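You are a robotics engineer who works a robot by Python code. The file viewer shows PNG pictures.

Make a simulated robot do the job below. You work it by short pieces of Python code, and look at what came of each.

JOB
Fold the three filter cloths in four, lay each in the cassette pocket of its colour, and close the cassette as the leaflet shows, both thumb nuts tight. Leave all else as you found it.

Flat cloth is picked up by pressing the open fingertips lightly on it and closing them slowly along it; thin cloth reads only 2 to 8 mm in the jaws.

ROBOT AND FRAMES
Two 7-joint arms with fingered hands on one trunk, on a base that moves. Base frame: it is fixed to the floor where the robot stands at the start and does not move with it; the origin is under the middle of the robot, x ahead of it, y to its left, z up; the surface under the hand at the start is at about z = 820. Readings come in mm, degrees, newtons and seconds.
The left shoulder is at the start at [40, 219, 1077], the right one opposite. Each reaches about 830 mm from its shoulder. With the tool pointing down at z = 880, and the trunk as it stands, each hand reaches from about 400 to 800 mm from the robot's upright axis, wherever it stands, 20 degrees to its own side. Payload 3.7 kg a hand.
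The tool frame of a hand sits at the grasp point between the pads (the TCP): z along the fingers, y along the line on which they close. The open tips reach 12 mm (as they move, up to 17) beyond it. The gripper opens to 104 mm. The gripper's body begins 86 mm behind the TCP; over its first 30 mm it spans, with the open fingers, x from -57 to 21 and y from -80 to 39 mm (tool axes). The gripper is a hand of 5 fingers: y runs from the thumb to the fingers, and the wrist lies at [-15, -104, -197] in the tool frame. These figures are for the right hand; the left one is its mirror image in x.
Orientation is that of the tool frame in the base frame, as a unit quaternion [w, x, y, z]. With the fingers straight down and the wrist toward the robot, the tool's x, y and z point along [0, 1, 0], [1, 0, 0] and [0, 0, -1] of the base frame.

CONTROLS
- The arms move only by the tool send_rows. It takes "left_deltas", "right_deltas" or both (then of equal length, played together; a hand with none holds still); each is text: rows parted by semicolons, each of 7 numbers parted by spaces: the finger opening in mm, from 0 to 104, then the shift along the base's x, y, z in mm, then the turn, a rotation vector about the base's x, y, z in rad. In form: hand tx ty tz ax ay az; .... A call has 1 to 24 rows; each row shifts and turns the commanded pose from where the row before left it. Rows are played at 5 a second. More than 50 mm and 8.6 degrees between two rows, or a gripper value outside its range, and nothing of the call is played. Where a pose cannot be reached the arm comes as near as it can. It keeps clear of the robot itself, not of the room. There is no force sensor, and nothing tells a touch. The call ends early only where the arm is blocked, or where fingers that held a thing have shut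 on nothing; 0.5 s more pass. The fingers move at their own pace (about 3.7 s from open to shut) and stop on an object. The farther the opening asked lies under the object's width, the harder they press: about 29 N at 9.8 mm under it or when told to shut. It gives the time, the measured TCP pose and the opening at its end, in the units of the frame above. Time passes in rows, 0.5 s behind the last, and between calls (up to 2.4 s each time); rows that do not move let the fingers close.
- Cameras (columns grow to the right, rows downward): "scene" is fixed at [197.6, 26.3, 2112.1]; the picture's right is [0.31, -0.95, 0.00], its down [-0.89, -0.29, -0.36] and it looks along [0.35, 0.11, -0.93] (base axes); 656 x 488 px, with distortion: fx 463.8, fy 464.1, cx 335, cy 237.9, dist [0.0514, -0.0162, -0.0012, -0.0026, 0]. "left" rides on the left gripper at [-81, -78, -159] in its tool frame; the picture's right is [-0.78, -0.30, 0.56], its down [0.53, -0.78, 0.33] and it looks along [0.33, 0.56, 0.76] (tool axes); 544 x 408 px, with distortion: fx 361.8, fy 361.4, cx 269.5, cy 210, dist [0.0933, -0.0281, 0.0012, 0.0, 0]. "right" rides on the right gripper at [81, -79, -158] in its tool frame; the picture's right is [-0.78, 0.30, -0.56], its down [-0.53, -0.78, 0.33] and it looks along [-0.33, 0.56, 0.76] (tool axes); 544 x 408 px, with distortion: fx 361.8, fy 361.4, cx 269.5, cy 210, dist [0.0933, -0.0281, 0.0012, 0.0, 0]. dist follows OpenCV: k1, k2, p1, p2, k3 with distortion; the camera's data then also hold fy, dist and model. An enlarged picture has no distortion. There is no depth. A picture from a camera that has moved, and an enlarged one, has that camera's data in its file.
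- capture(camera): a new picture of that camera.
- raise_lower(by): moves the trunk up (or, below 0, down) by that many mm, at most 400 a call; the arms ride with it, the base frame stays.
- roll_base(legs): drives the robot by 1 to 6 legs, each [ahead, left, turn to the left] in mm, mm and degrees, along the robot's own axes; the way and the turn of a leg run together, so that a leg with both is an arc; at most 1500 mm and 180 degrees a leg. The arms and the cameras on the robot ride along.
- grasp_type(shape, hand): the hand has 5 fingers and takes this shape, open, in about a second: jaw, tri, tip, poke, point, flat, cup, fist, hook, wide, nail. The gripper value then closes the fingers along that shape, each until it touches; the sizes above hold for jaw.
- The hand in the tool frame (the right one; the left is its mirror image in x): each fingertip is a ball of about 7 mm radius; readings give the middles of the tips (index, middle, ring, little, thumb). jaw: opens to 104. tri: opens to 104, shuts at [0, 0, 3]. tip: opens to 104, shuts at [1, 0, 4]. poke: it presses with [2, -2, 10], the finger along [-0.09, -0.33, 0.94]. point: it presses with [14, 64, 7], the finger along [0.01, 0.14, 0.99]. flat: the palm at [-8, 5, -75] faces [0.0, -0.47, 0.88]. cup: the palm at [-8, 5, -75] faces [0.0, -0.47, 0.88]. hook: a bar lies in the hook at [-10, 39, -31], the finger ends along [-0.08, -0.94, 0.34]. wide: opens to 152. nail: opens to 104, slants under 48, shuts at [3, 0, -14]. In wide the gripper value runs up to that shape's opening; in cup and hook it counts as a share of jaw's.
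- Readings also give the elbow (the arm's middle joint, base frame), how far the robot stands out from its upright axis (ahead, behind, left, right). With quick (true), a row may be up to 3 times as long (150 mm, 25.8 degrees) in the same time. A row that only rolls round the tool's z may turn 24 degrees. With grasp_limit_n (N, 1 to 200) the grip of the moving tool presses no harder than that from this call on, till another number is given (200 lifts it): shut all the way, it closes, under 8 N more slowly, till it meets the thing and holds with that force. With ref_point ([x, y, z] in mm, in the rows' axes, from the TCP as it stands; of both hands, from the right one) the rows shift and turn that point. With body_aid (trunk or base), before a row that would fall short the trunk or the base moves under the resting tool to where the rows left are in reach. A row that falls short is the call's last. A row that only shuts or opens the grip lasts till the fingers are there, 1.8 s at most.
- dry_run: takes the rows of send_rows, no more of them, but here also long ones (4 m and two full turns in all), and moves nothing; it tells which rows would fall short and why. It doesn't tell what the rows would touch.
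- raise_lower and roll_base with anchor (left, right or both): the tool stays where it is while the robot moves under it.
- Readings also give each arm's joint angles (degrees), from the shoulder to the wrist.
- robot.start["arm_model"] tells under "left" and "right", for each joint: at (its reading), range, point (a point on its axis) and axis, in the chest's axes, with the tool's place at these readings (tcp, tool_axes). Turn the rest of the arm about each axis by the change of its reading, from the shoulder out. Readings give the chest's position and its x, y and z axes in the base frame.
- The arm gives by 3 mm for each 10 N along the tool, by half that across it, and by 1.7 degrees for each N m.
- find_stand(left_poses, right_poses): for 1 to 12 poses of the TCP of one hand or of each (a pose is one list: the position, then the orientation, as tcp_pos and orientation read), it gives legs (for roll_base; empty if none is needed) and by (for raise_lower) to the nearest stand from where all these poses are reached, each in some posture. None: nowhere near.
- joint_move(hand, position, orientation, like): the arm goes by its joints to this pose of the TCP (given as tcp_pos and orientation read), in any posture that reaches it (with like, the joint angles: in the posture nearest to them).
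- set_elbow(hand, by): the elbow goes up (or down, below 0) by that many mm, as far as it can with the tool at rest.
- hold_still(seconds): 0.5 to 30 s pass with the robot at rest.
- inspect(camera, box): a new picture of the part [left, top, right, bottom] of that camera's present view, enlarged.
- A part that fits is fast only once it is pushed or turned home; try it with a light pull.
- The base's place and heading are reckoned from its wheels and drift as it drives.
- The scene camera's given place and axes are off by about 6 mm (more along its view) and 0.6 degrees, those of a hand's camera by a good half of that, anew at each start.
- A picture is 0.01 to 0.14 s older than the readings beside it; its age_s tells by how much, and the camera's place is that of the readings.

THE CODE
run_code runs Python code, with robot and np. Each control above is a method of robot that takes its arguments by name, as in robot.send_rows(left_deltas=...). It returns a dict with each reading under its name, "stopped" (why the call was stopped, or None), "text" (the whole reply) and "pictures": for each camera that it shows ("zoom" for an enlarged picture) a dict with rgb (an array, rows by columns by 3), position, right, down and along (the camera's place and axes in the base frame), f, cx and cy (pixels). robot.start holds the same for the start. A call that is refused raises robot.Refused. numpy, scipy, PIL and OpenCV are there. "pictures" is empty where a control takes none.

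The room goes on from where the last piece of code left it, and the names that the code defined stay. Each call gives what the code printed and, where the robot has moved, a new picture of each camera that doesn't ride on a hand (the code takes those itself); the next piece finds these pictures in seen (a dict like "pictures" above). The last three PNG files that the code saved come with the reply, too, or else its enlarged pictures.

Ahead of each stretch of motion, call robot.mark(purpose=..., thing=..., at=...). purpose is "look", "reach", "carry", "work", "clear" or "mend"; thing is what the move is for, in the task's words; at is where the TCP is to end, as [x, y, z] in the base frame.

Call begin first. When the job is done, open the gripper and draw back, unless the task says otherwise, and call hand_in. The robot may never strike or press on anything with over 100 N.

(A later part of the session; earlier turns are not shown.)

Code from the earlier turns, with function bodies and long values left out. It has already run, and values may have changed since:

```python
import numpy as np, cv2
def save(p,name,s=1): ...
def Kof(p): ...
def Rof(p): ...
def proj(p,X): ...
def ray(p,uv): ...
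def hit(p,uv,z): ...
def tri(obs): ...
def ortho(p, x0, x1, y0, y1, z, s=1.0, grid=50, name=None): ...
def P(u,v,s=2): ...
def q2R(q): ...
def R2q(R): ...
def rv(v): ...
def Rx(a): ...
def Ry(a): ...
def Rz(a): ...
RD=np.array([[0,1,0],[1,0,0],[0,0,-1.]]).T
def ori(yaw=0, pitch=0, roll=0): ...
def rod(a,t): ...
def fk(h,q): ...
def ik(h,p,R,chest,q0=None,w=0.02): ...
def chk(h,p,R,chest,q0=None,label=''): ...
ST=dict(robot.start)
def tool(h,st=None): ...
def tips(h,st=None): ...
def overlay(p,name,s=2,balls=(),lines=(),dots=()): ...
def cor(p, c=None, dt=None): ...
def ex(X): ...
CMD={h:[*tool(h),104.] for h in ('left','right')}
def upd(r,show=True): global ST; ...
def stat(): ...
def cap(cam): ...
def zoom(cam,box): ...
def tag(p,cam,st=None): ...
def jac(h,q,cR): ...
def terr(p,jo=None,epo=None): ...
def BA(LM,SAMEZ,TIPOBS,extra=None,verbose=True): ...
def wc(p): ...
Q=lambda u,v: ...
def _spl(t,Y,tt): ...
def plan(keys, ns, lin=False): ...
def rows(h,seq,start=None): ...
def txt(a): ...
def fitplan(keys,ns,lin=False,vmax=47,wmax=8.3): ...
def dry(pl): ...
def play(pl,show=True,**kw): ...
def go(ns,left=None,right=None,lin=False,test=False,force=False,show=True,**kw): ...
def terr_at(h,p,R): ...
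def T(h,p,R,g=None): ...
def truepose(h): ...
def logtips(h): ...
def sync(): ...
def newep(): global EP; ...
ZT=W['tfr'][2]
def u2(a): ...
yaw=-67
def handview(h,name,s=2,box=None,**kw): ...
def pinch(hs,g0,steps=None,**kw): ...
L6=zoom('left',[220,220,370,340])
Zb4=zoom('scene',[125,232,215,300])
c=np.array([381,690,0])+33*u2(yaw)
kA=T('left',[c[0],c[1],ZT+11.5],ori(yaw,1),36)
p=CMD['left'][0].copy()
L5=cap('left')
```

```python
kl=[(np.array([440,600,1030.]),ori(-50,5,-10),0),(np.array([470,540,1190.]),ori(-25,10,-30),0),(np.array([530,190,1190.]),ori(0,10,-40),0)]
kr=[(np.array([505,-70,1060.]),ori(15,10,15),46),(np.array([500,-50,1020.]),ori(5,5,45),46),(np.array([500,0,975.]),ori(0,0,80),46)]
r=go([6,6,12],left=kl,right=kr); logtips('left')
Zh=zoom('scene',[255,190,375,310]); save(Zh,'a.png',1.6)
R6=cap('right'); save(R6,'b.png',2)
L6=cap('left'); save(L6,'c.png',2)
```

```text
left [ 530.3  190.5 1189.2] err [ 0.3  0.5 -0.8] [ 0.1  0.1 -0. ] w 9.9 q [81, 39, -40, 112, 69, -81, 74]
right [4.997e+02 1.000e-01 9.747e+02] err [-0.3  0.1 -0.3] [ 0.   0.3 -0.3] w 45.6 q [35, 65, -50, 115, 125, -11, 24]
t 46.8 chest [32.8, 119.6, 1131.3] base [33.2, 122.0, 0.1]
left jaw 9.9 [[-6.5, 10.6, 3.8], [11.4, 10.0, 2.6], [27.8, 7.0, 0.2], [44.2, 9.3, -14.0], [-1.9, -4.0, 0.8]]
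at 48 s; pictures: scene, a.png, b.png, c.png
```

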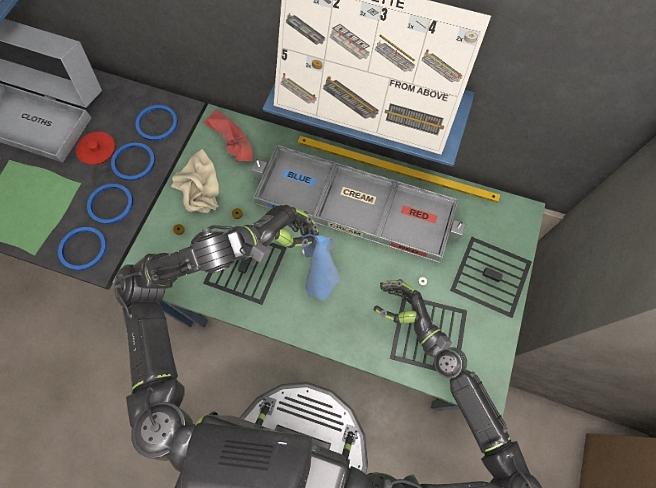

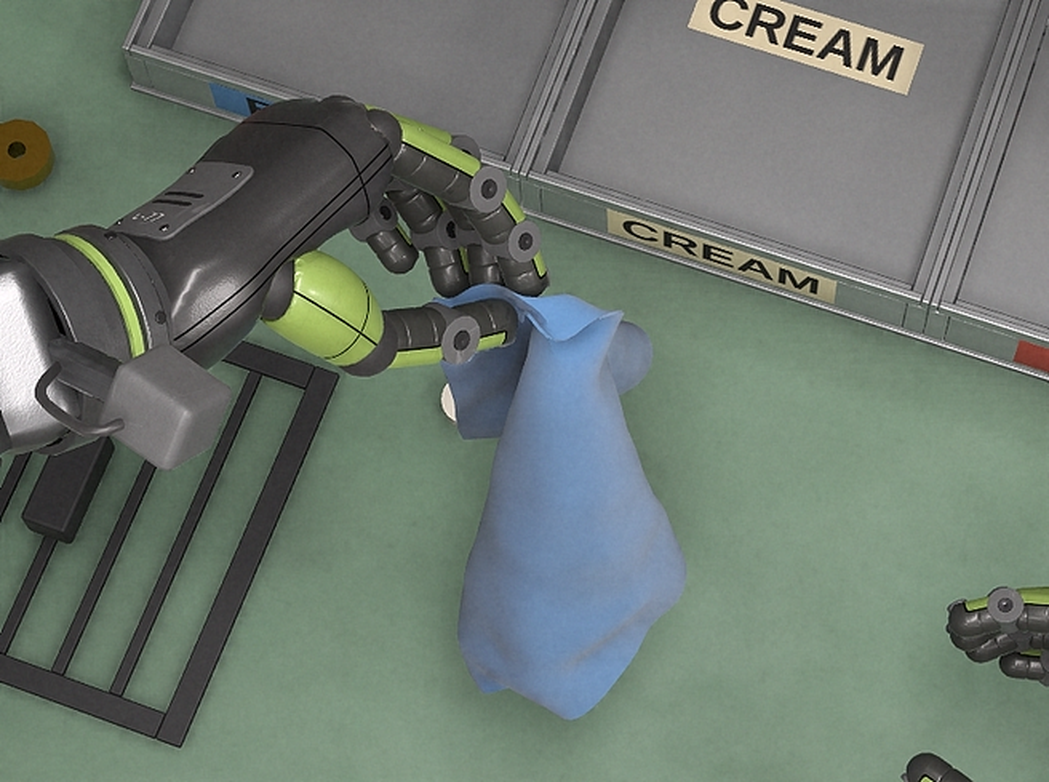

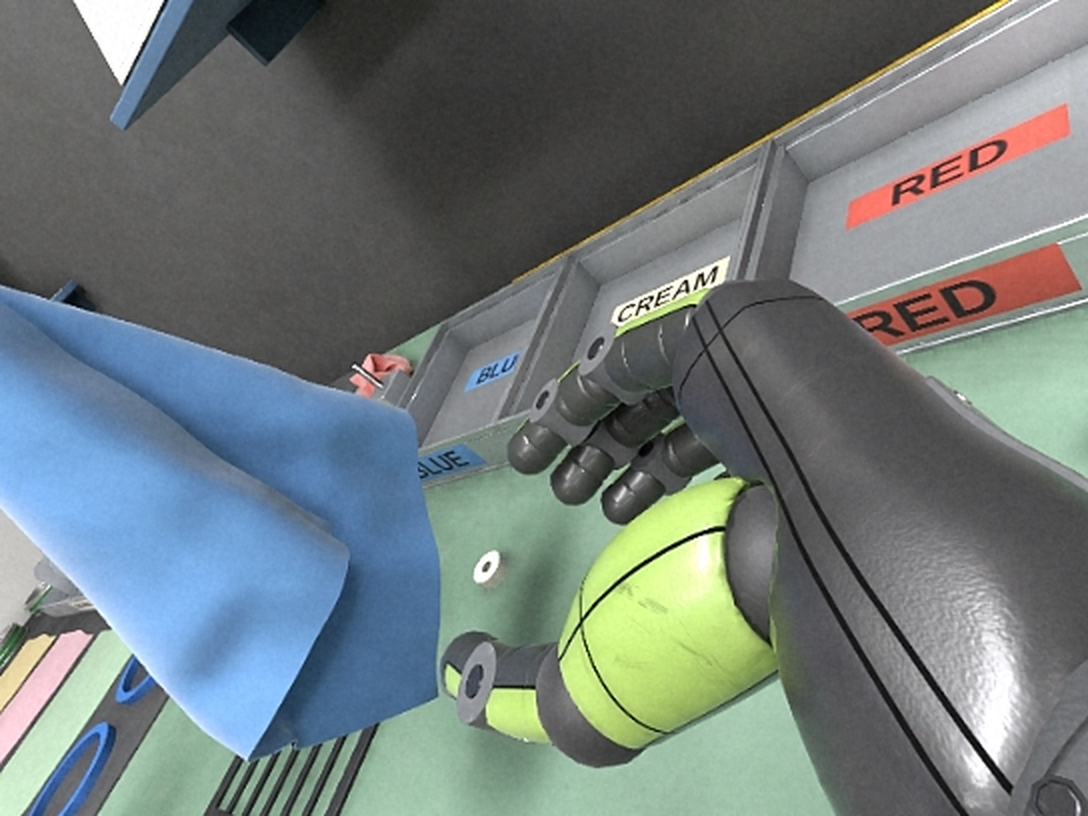

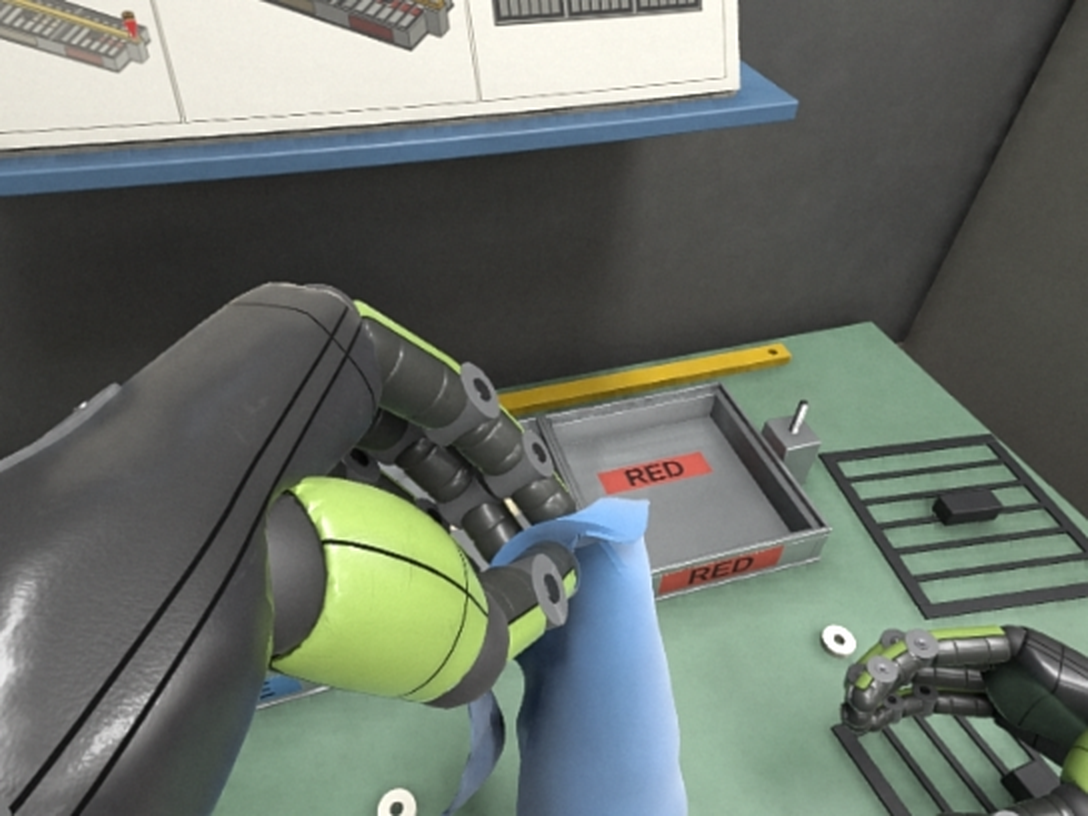

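```python
Zh2=zoom('scene',[295,255,355,305]); save(Zh2,'a.png',1.6)
R7=zoom('right',[20,180,260,400]); save(R7,'b.png',1.8)
L7=zoom('left',[190,230,380,408]); save(L7,'c.png',1.6)
S=lambda u,v:P(u,v,1.6)
for a,b in [((575,717),(250,757)),((490,692),(250,757)),((490,692),(297,748)),((685,570),(350,550)),((650,350),(408,410)),((490,692),(438,697))]:
    print(a,b,*tri([(wc(Zh),S(*a)),(wc(R6),P(*b))]))
```

```text
(575, 717) (250, 757) [446.8 142.4 963.2] [3.6 3.6]
(490, 692) (250, 757) [449.8 179.3 947.5] [3.5 3.5]
(490, 692) (297, 748) [456.9 182.  928.5] [0.7 0.7]
(685, 570) (350, 550) [517.  118.7 974.8] [0.2 0.2]
(650, 350) (408, 410) [607.5 160.4 963.9] [2.5 2.5]
(490, 692) (438, 697) [487.9 189.3 863.3] [15.4 15.4]
at 50 s; pictures: a.png, b.png, c.png
```

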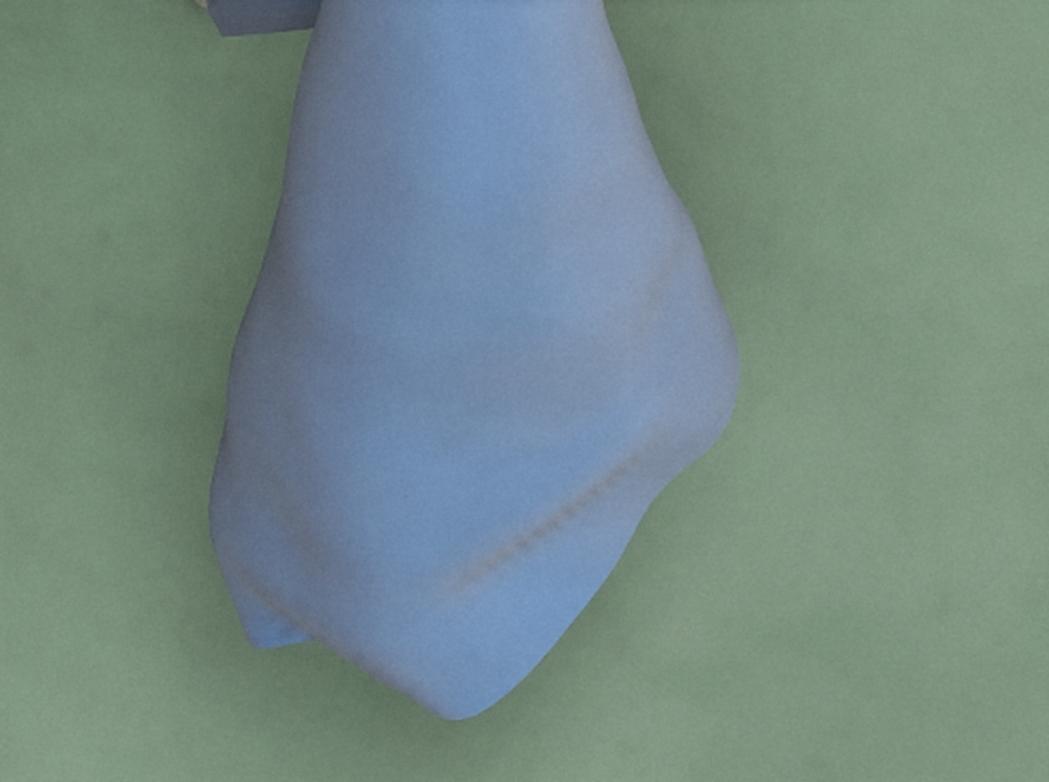

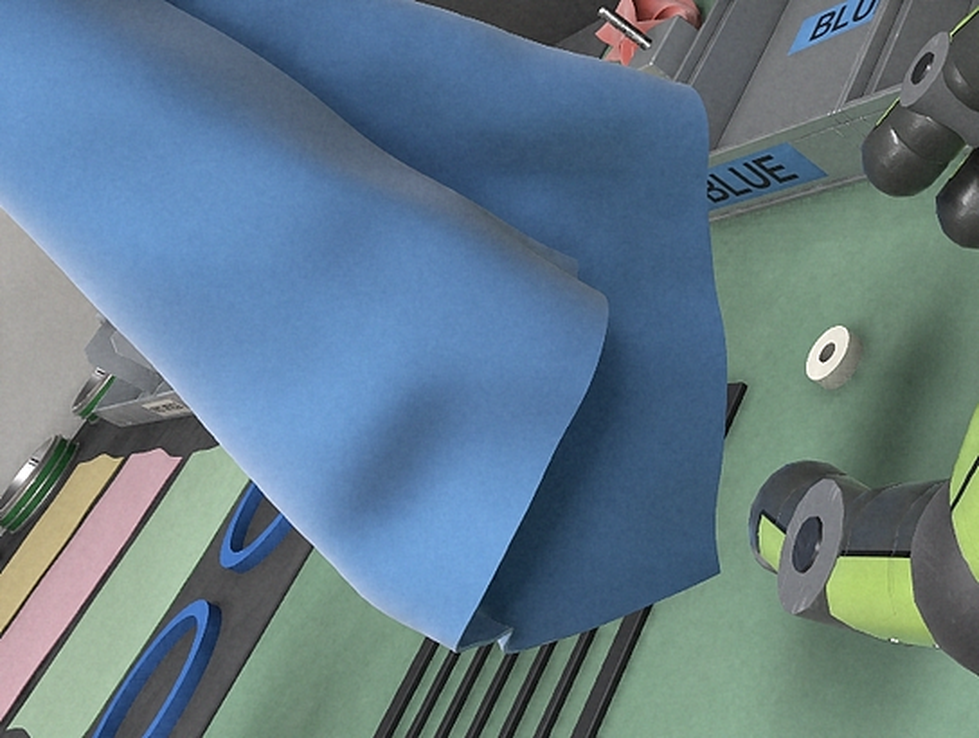

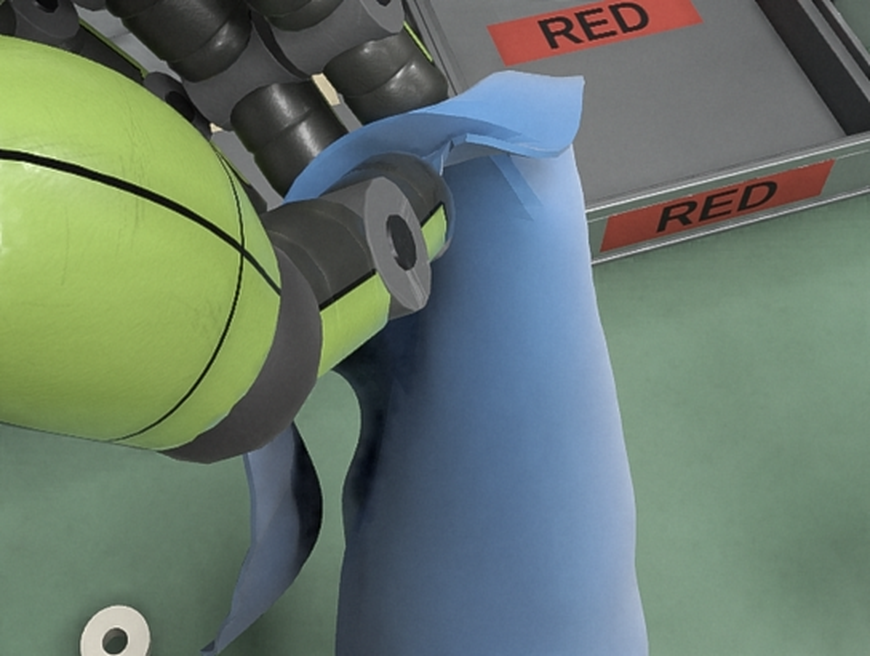

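```python
print('D',tri([(wc(Zh),S(462,438)),(wc(L7),S(205,652))]))
ch=np.array(ST['chest position'])
for lab,R in [('a',Ry(-35)@Rz(-90)@RD),('b',Ry(-40)@Rz(-60)@RD),('c',Ry(-45)@Rz(-45)@RD),('d',ori(0,20,30)),('e',Rz(20)@Ry(-45)@Rz(-80)@RD)]:
    print(lab,'g in tool',(R.T@[0,0,-1]).round(2))
    chk('left',[560,200,1180],R,ch,ST['left_joint angles'])
```

```text
D (array([547.4, 222.4, 965.9]), array([2.3, 2.3]))
a g in tool [-0.57 -0.    0.82]
 left [560, 200, 1180] err 0.0 q [104.  38. -67.  94.  97. -71. -41.] marg 44 j6 elb [ 323.  518. 1201.]
b g in tool [-0.56 -0.32  0.77]
 left [560, 200, 1180] err 0.0 q [ 98.  44. -65. 112.  69. -62.   1.] marg 32 j4 elb [ 309.  543. 1175.]
c g in tool [-0.5  -0.5   0.71]
 left [560, 200, 1180] err 0.0 q [ 92.  44. -63. 120.  48. -66.  23.] marg 24 j4 elb [ 312.  543. 1152.]
d g in tool [-0.47 -0.34  0.81]
 left [560, 200, 1180] err 0.0 q [ 132.   13. -106.   97.   68.  -96.   70.] marg 19 j6 elb [ 307.  391. 1339.]
e g in tool [-0.7  -0.12  0.71]
 left [560, 200, 1180] err 0.0 q [107.  38. -74. 111.  64. -73.   2.] marg 33 j4 elb [ 321.  516. 1214.]
at 50 s; pictures: none, as the robot has not moved
```

```python
robot.mark(purpose='work',thing='blue cloth',at=[570,200,1185])
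Re=Rz(20)@Ry(-45)@Rz(-80)@RD
r=go([12],left=[(np.array([570,200,1185.]),Re,0)]); logtips('left')
Zh=zoom('scene',[265,190,385,310]); save(Zh,'a.png',1.6)
R6=cap('right'); save(R6,'b.png',2)
L6=cap('left'); save(L6,'c.png',2)
```

```text
left [ 570.2  199.5 1185.4] err [ 0.2 -0.5  0.4] [ 0.1 -0.2  0.2] w 9.9 q [97, 34, -61, 109, 59, -81, -4]
right [ 5.005e+02 -1.000e-01  9.746e+02] err [ 0.5 -0.1 -0.4] [ 0.   0.3 -0.3] w 45.6 q [35, 65, -50, 115, 125, -11, 24]
t 53.6 chest [32.8, 118.9, 1132.0] base [33.2, 122.0, 0.1]
left jaw 9.9 [[-6.5, 10.6, 3.8], [11.4, 10.0, 2.6], [27.8, 7.0, 0.2], [44.2, 9.3, -14.0], [-1.9, -4.0, 0.8]]
at 54 s; pictures: scene, a.png, b.png, c.png
```

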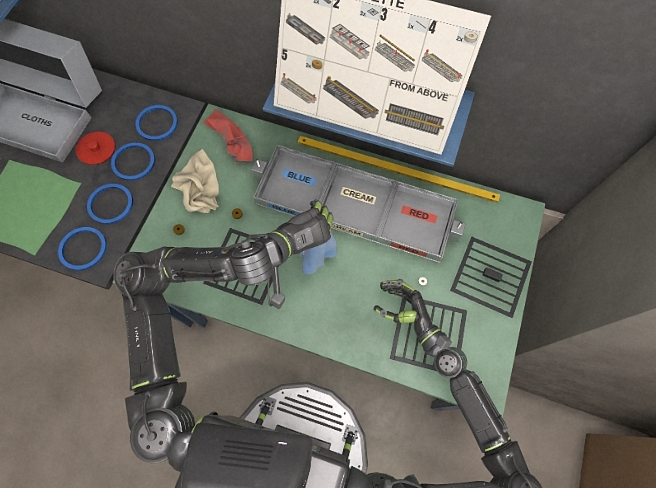

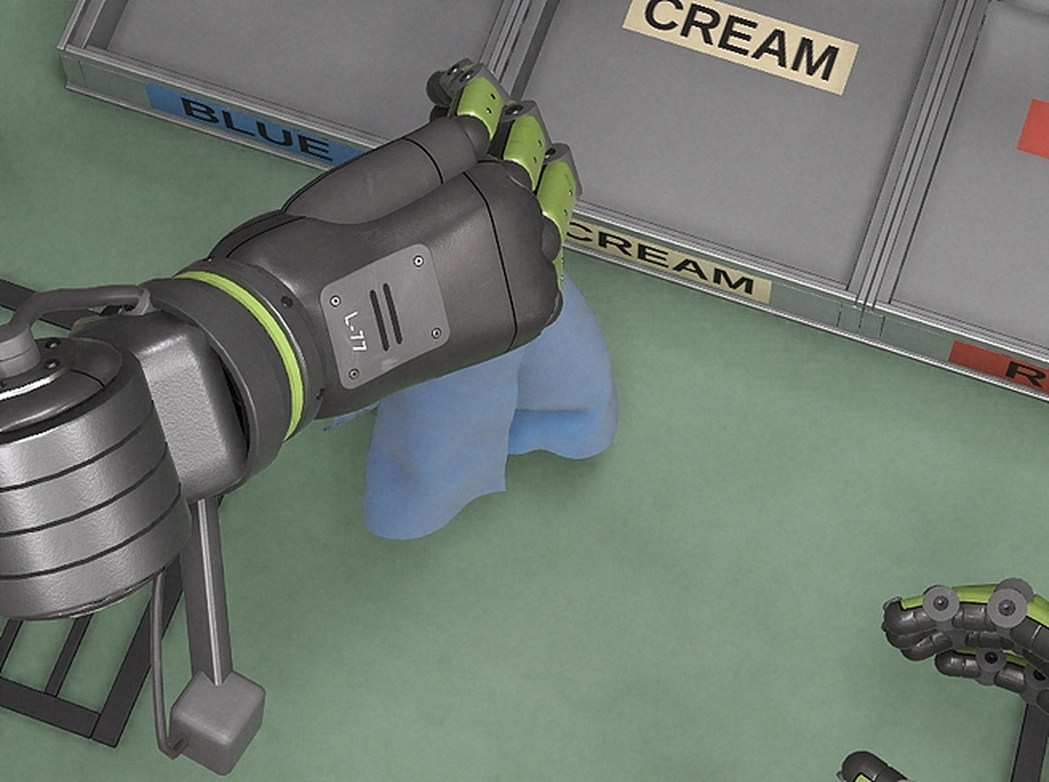

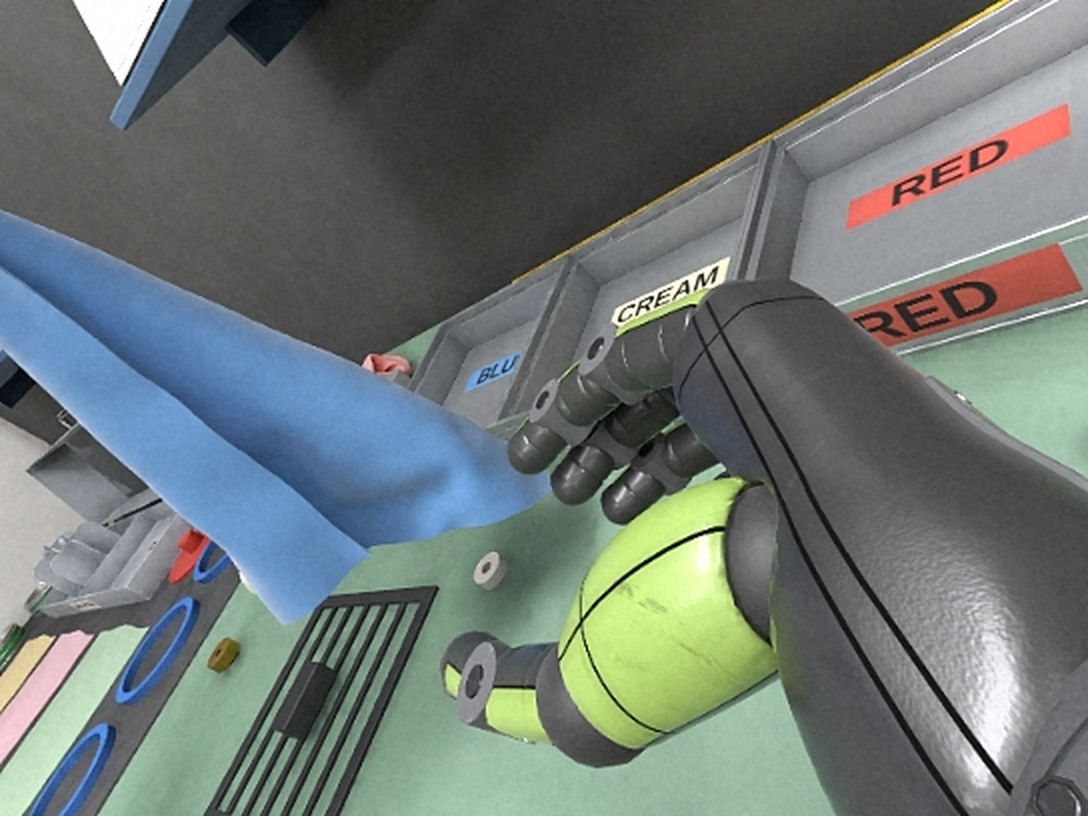

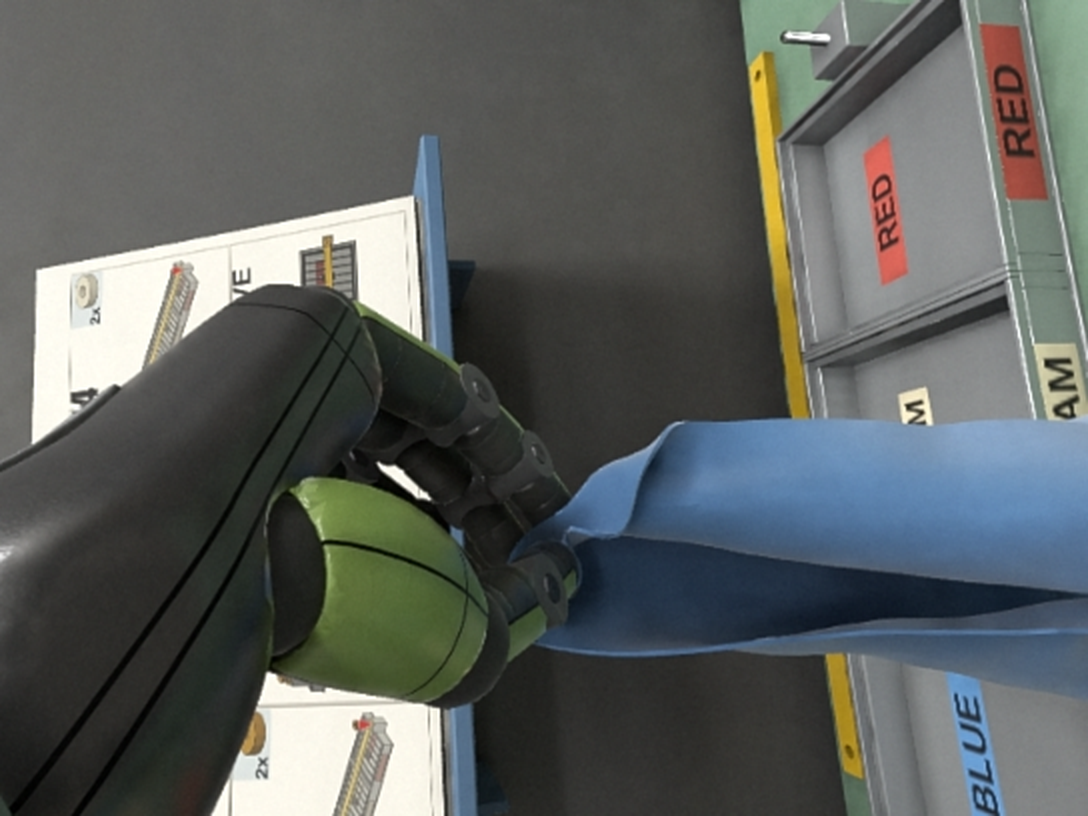

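```python
Zh2=zoom('scene',[295,235,345,280]); save(Zh2,'a.png',1.6)
R7=zoom('right',[90,200,260,330]); save(R7,'b.png',1.8)
L7=zoom('left',[380,190,544,370]); save(L7,'c.png',1.6)
for a,b in [((505,490),(369,551)),((385,538),(285,624)),((600,458),(480,530))]:
    print(a,b,*tri([(wc(Zh),S(*a)),(wc(R6),P(*b))]))
```

```text
(505, 490) (369, 551) [544.2 176.6 941.8] [0.5 0.5]
(385, 538) (285, 624) [507.3 215.8 947.2] [1.5 1.5]
(600, 458) (480, 530) [577.6 148.7 904.7] [4.1 4.1]
at 57 s; pictures: a.png, b.png, c.png
```

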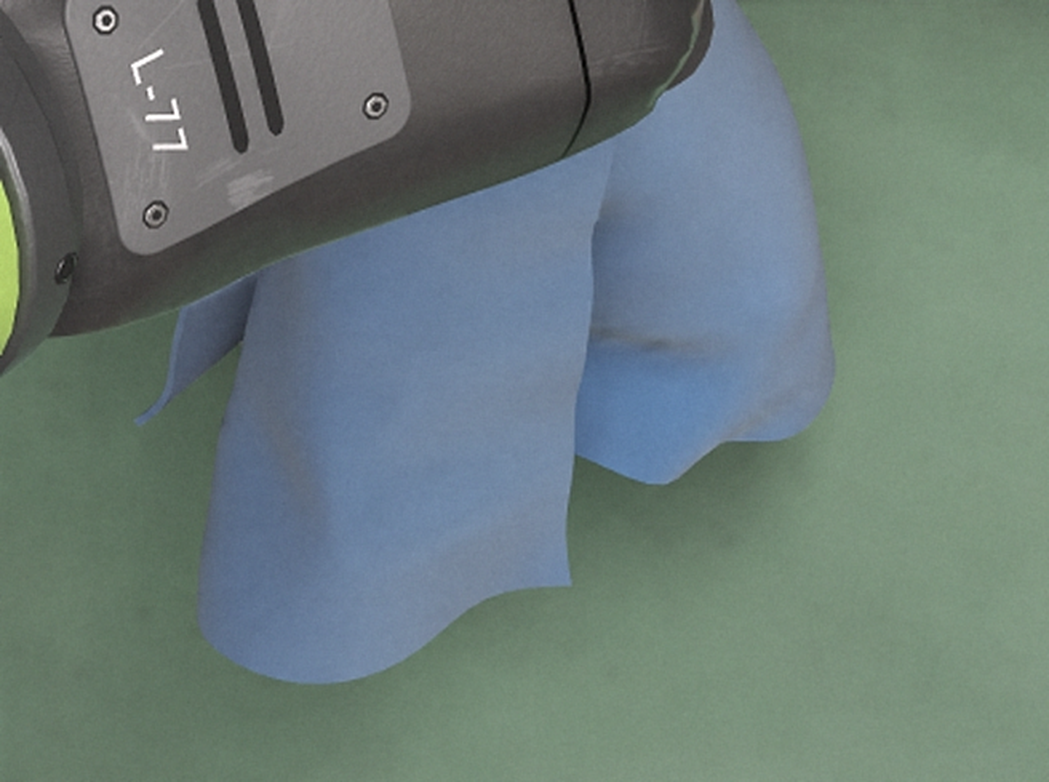

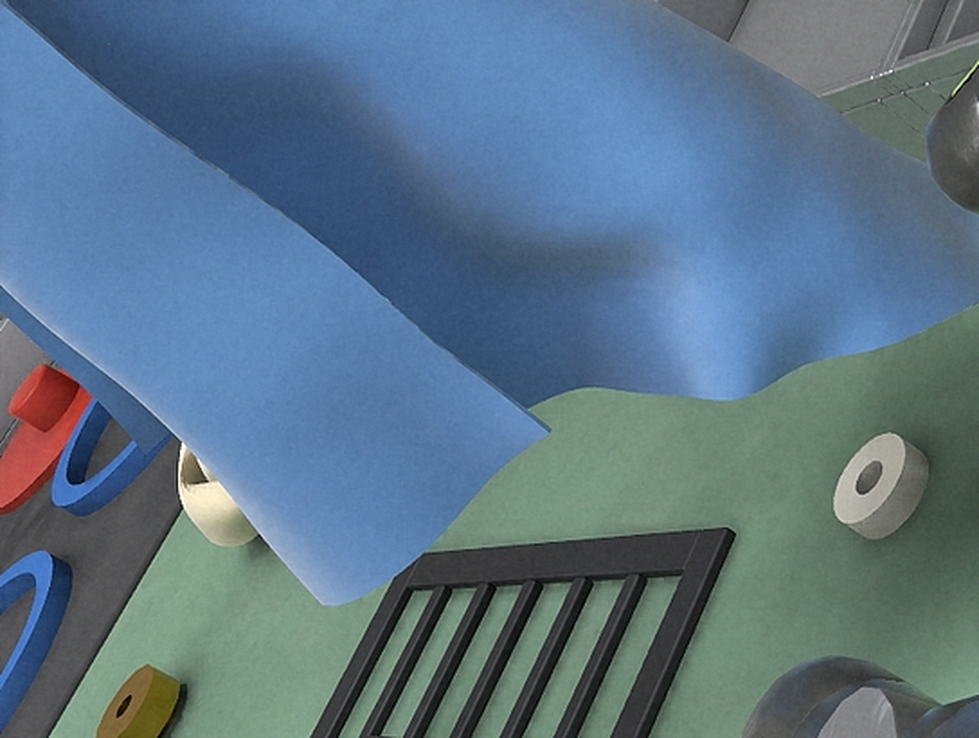

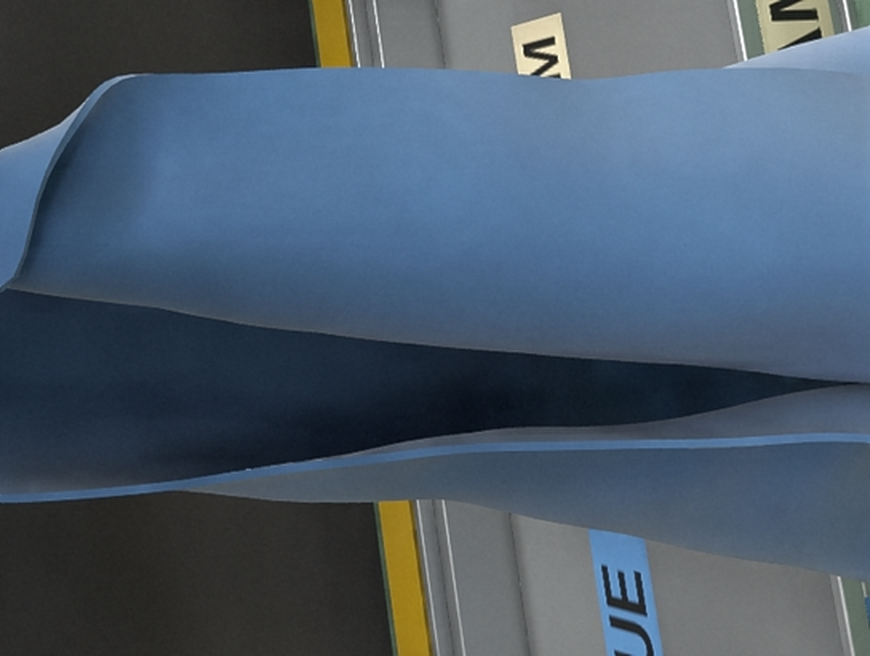

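```python
B=np.array([544.2,176.6,941.8])
RB=ori(5,0,85)
kB=T('right',[536,189,962],RB,30); print(kB[0])
robot.mark(purpose='reach',thing='blue cloth second corner',at=kB[0].round().tolist())
r=go([5,4],right=[(kB[0]+[-8,-90,3],kB[1],30),(kB[0]+[-2,-35,0],kB[1],30)],grasp_limit_n=7); logtips('right')
R8=handview('right','a.png',dots=[B])
Zh2=zoom('scene',[295,235,365,295]); 
tp_,tR_=truepose('right'); overlay(wc(Zh2),'b.png',s=1.6,balls=[(tp_+tR_@t,7) for t in R8['tips']],dots=[B])
```

```text
[538.69816215 185.53220563 956.90786658]
left [ 570.5  200.9 1184.7] err [ 0.5  0.9 -0.3] [-0.1 -0.1  0.2] w 9.9 q [97, 34, -61, 109, 59, -81, -3]
right [536.8 151.5 956.4] err [ 0.1  1.  -0.5] [ 0.2 -0.1  0. ] w 30.4 q [57, 41, -78, 102, 118, 2, 32]
t 59.6 chest [33.5, 119.8, 1131.1] base [33.2, 122.0, 0.1]
right jaw 30.4 [[6.5, 21.8, 4.2], [-11.5, 21.5, 3.0], [-26.9, 22.6, 0.3], [-43.2, 24.9, -12.0], [-0.2, -23.0, 2.4]]
at 60 s; pictures: scene, a.png, b.png
```

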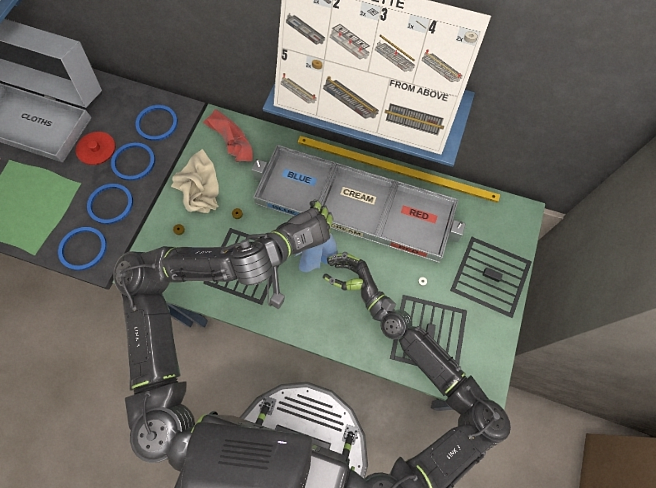

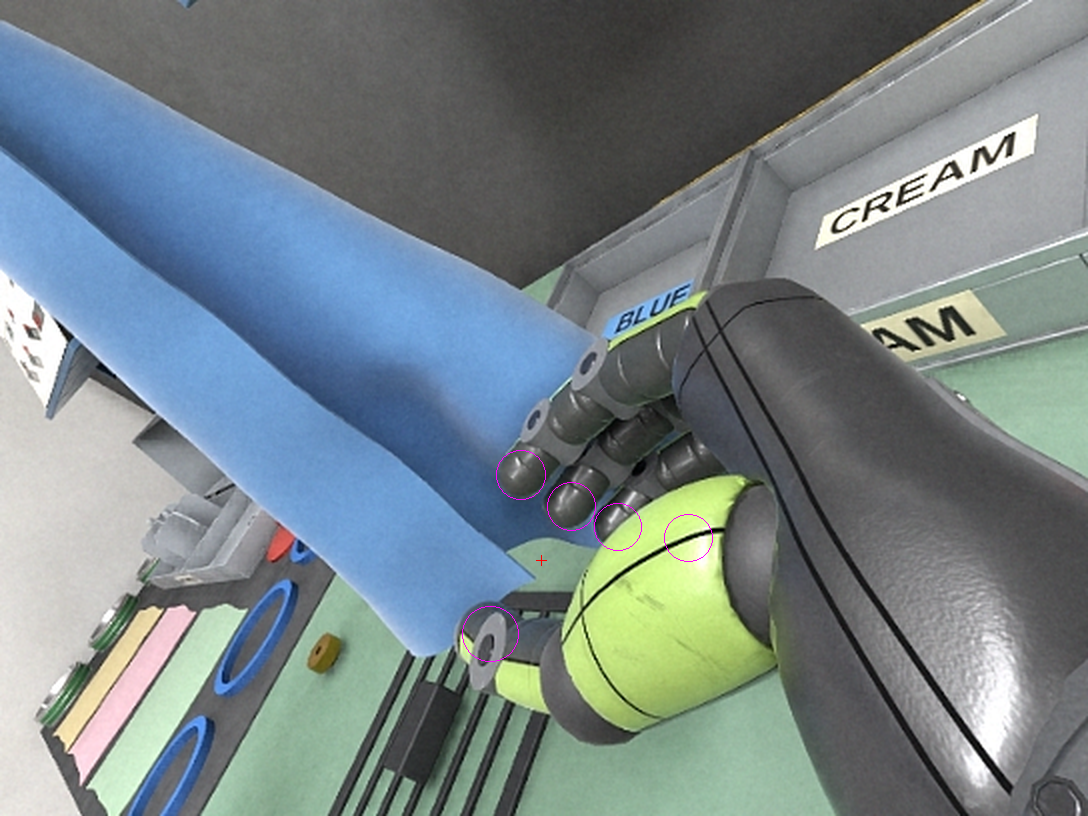

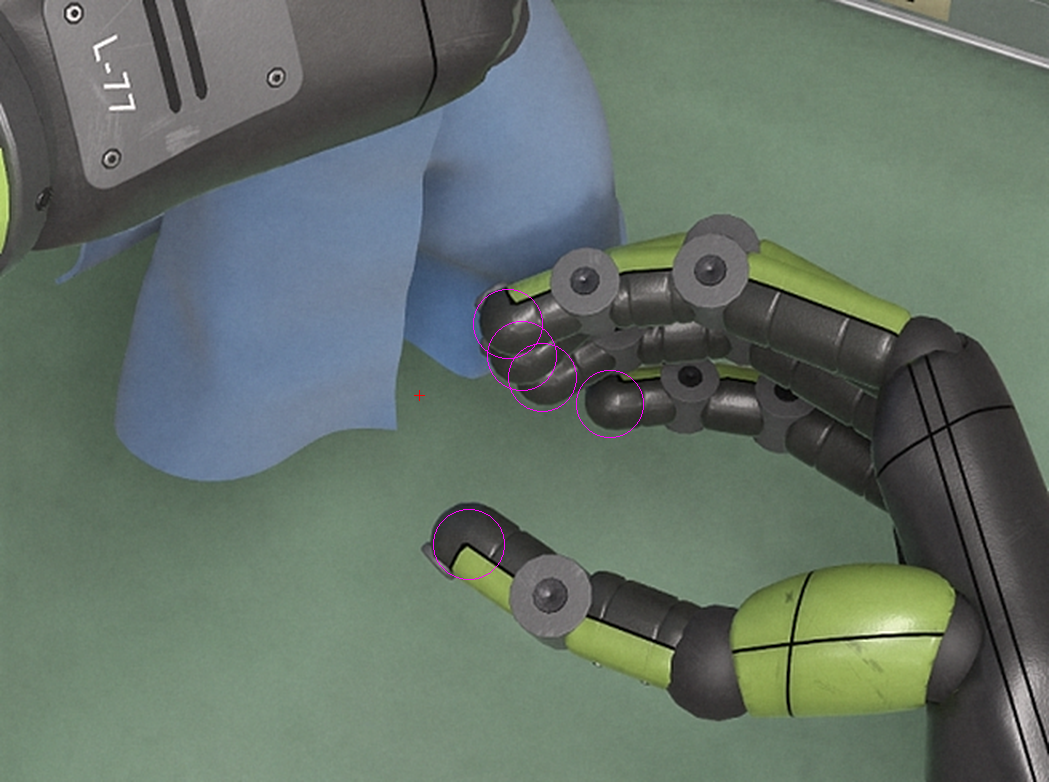

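```python
B,res=tri([(wc(Zh2),S(396,429)),(wc(R8),P(535,579))]); print(B,res)
kB=T('right',B+[-7,13,20],RB,30); print(kB[0])
r=go([4],right=[kB])
R8=handview('right','a.png',dots=[B],box=[170,180,370,380],s=1.6)
Zh2=zoom('scene',[295,235,365,295]); 
tp_,tR_=truepose('right'); overlay(wc(Zh2),'b.png',s=1.6,balls=[(tp_+tR_@t,7) for t in R8['tips']],dots=[B])
```

```text
[537.8 178.9 939.9] [1.3 1.3]
[533.51028435 188.43789611 954.85210373]
left [ 570.4  200.8 1184.8] err [ 0.4  0.8 -0.2] [-0.1 -0.1  0.2] w 9.9 q [97, 34, -61, 109, 59, -81, -3]
right [533.7 188.5 954.4] err [ 0.2  0.1 -0.5] [ 0.3 -0.2  0.1] w 30.4 q [65, 36, -89, 101, 124, 10, 31]
t 61.4 chest [33.5, 119.7, 1131.1] base [33.2, 122.0, 0.1]
at 62 s; pictures: scene, a.png, b.png
```

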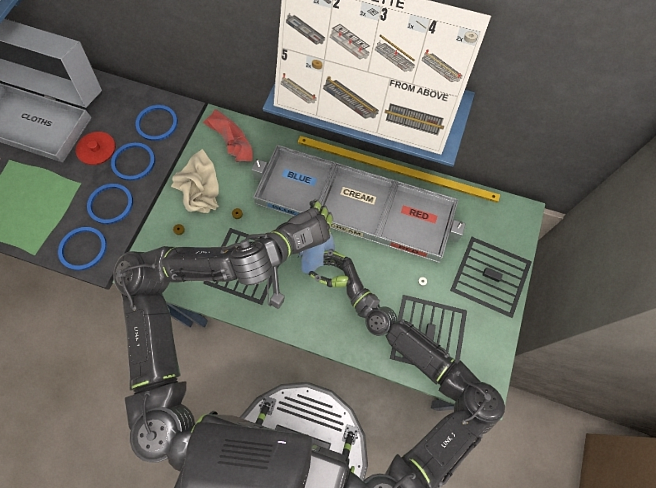

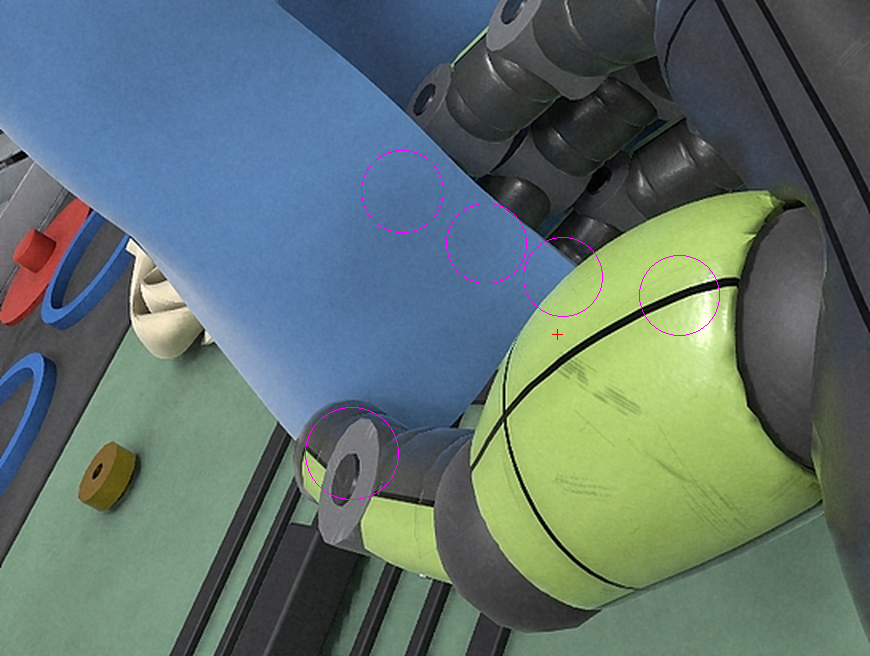

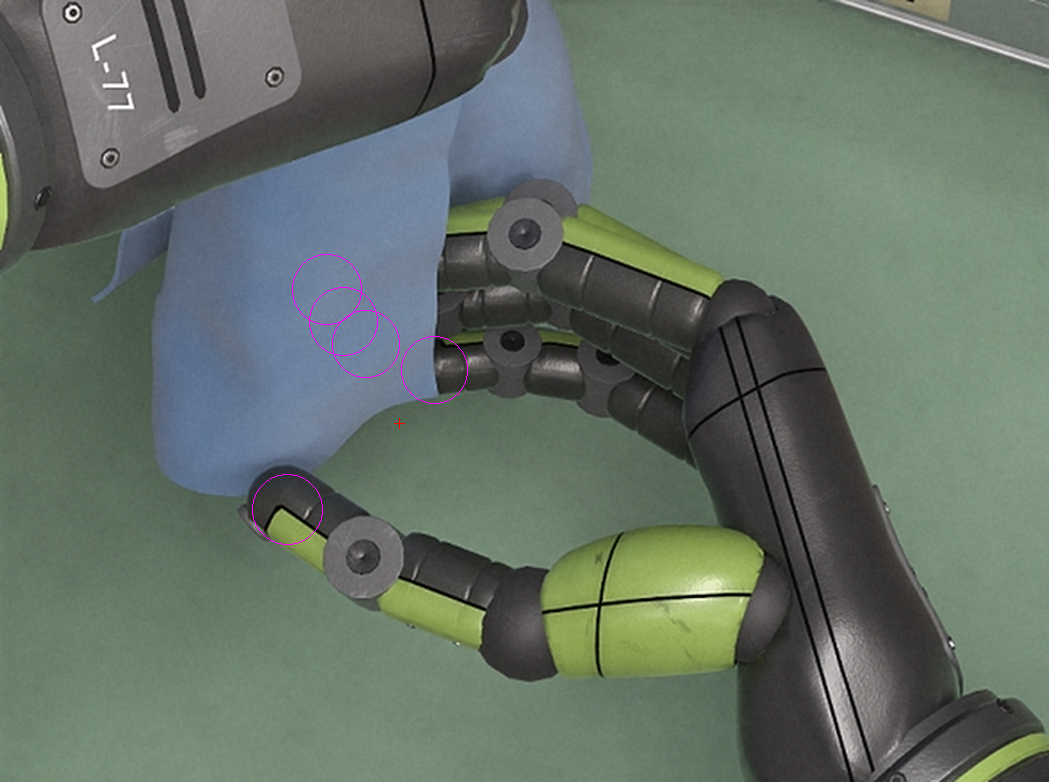

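```python
p=CMD['right'][0]
r=go([1,1],right=[(p+[2,-3,0],None,14),(None,None,0)],show=False); r=go([3],right=[(None,None,0)]); logtips('right')
R8=handview('right','a.png',box=[170,180,370,380],s=1.6)
Zh2=zoom('scene',[295,235,365,295]); save(Zh2,'b.png',1.6)
```

```text
left [ 570.5  200.9 1184.7] err [ 0.5  0.9 -0.3] [-0.1 -0.1  0.2] w 9.9 q [97, 34, -61, 109, 59, -81, -3]
right [536.1 186.3 954.9] err [0.6 0.9 0. ] [ 0.2 -0.1  0. ] w 0.0 q [64, 37, -88, 101, 123, 9, 32]
t 64.7 chest [33.5, 119.8, 1131.1] base [33.2, 122.0, 0.1]
right jaw 0.0 [[6.2, 2.9, 4.4], [-11.0, 2.2, 4.8], [-27.3, 0.1, 0.9], [-43.5, 1.9, -12.4], [-0.4, -8.0, 3.6]]
at 65 s; pictures: scene, a.png, b.png
```

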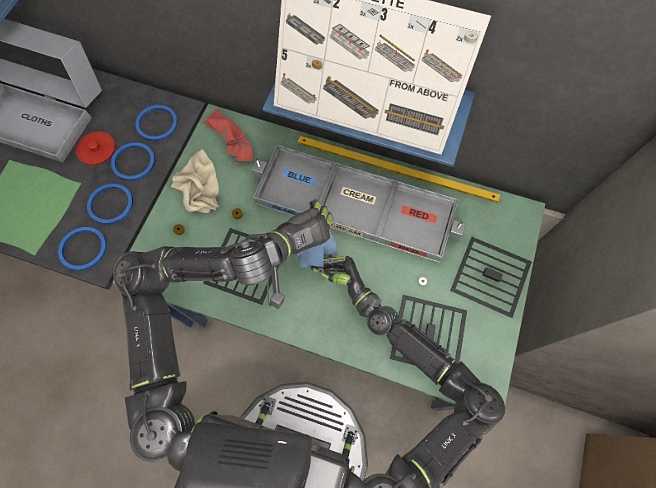

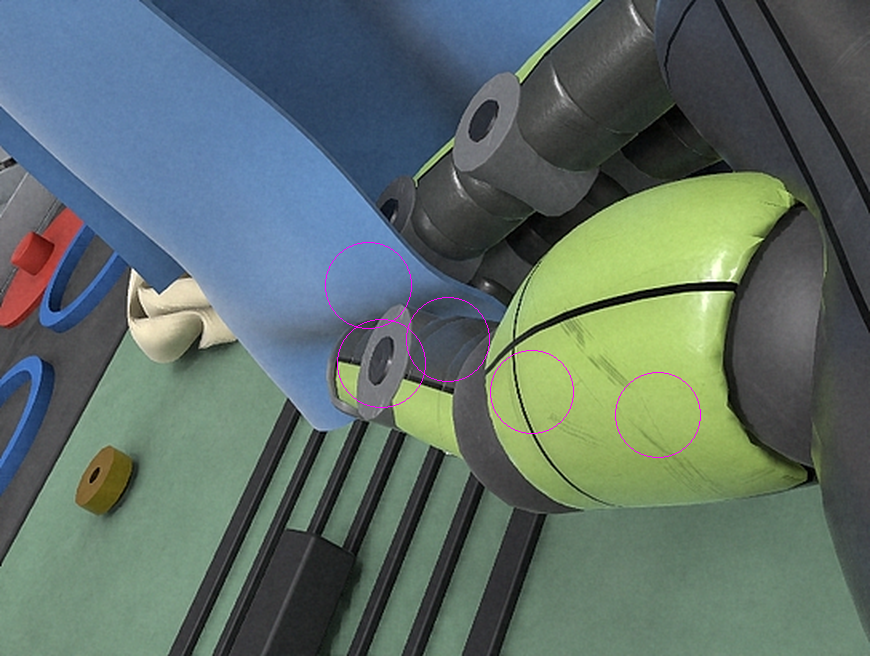

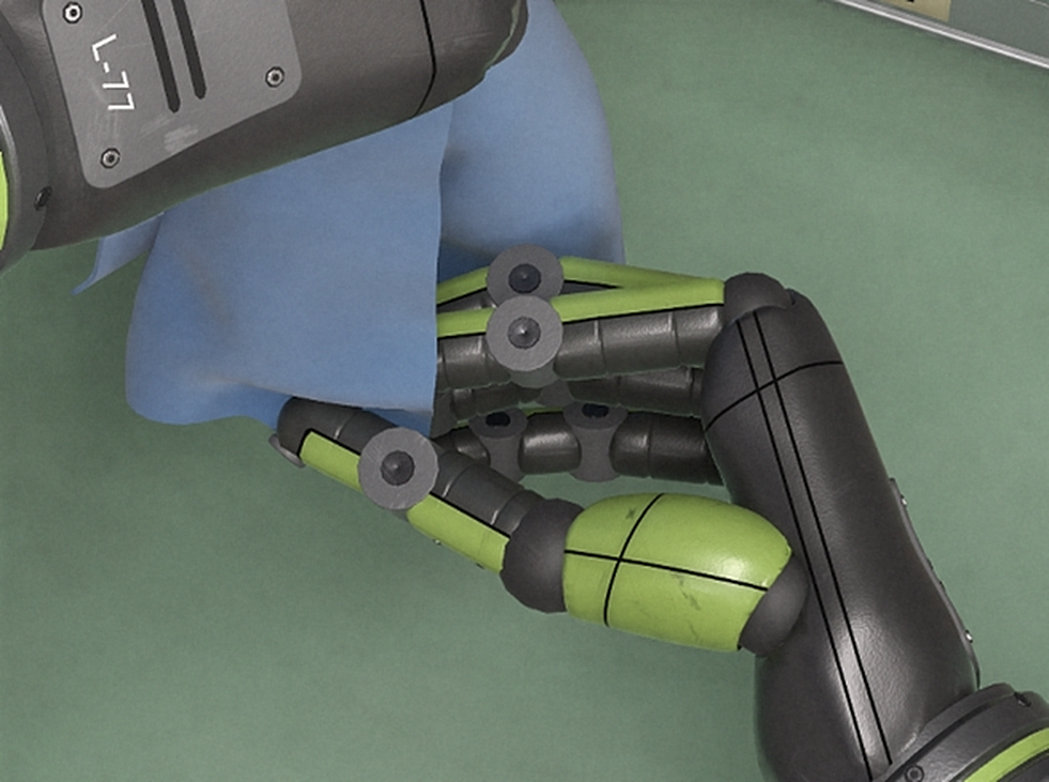

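```python
robot.mark(purpose='work',thing='blue cloth',at=[630,203,1105])
kl=[(np.array([590,225,1170.]),ori(-25,25,-15),0),(np.array([630,202,1105.]),ori(0,15,-25),0)]
kr=[(np.array([570,80,1020.]),ori(3,5,65),0),(np.array([630,-21,1101.]),ori(0,15,25),0)]
pl=go([7,8],left=kl,right=kr,test=True)
print([round(np.linalg.norm(a[0]-b[0])) for a,b in zip(pl['left'],pl['right'])])
r=play(pl); logtips('left'); logtips('right')
Zh=zoom('scene',[270,190,420,320]); save(Zh,'a.png',1.6)
R6=cap('right'); save(R6,'b.png',2)
L6=cap('left'); save(L6,'c.png',2)
```

```text
test 18 rows: right hand would fall short: row 15 (row 15: joint 3, 5 at its end (1 is at the shoulder); short by 18.0 mm and 6.0 degrees; another posture of the arm reaches the last pose; with body_aid the robot looks for a place from which the rows are in reach)
[229, 225, 221, 217, 213, 211, 210, 209, 209, 210, 209, 206, 205, 206, 209, 214, 219, 223]
left [ 617.1  210.3 1125.8] err [-12.9   8.3  20.8] [ 1.8 -3.  -5.2] w 9.9 q [80, 37, -50, 100, 58, -73, 54]
right [ 604.6   21.1 1066.3] err [-25.4  42.1 -34.7] [18.   4.8  4.8] w 0.0 q [136, 37, -147, 103, 143, 0, 30]
t 68.6 chest [33.4, 119.7, 1127.5] base [33.2, 122.0, 0.1]
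left jaw 9.9 [[-6.5, 10.6, 3.8], [11.4, 10.0, 2.6], [27.8, 7.0, 0.2], [42.9, 9.1, -12.3], [-0.5, -5.6, 0.1]]
right jaw 0.0 [[6.2, 2.9, 4.4], [-10.8, 2.0, 4.8], [-27.3, 0.1, 0.9], [-43.5, 1.9, -12.4], [-0.4, -8.0, 3.6]]
at 69 s; pictures: scene, a.png, b.png, c.png
```

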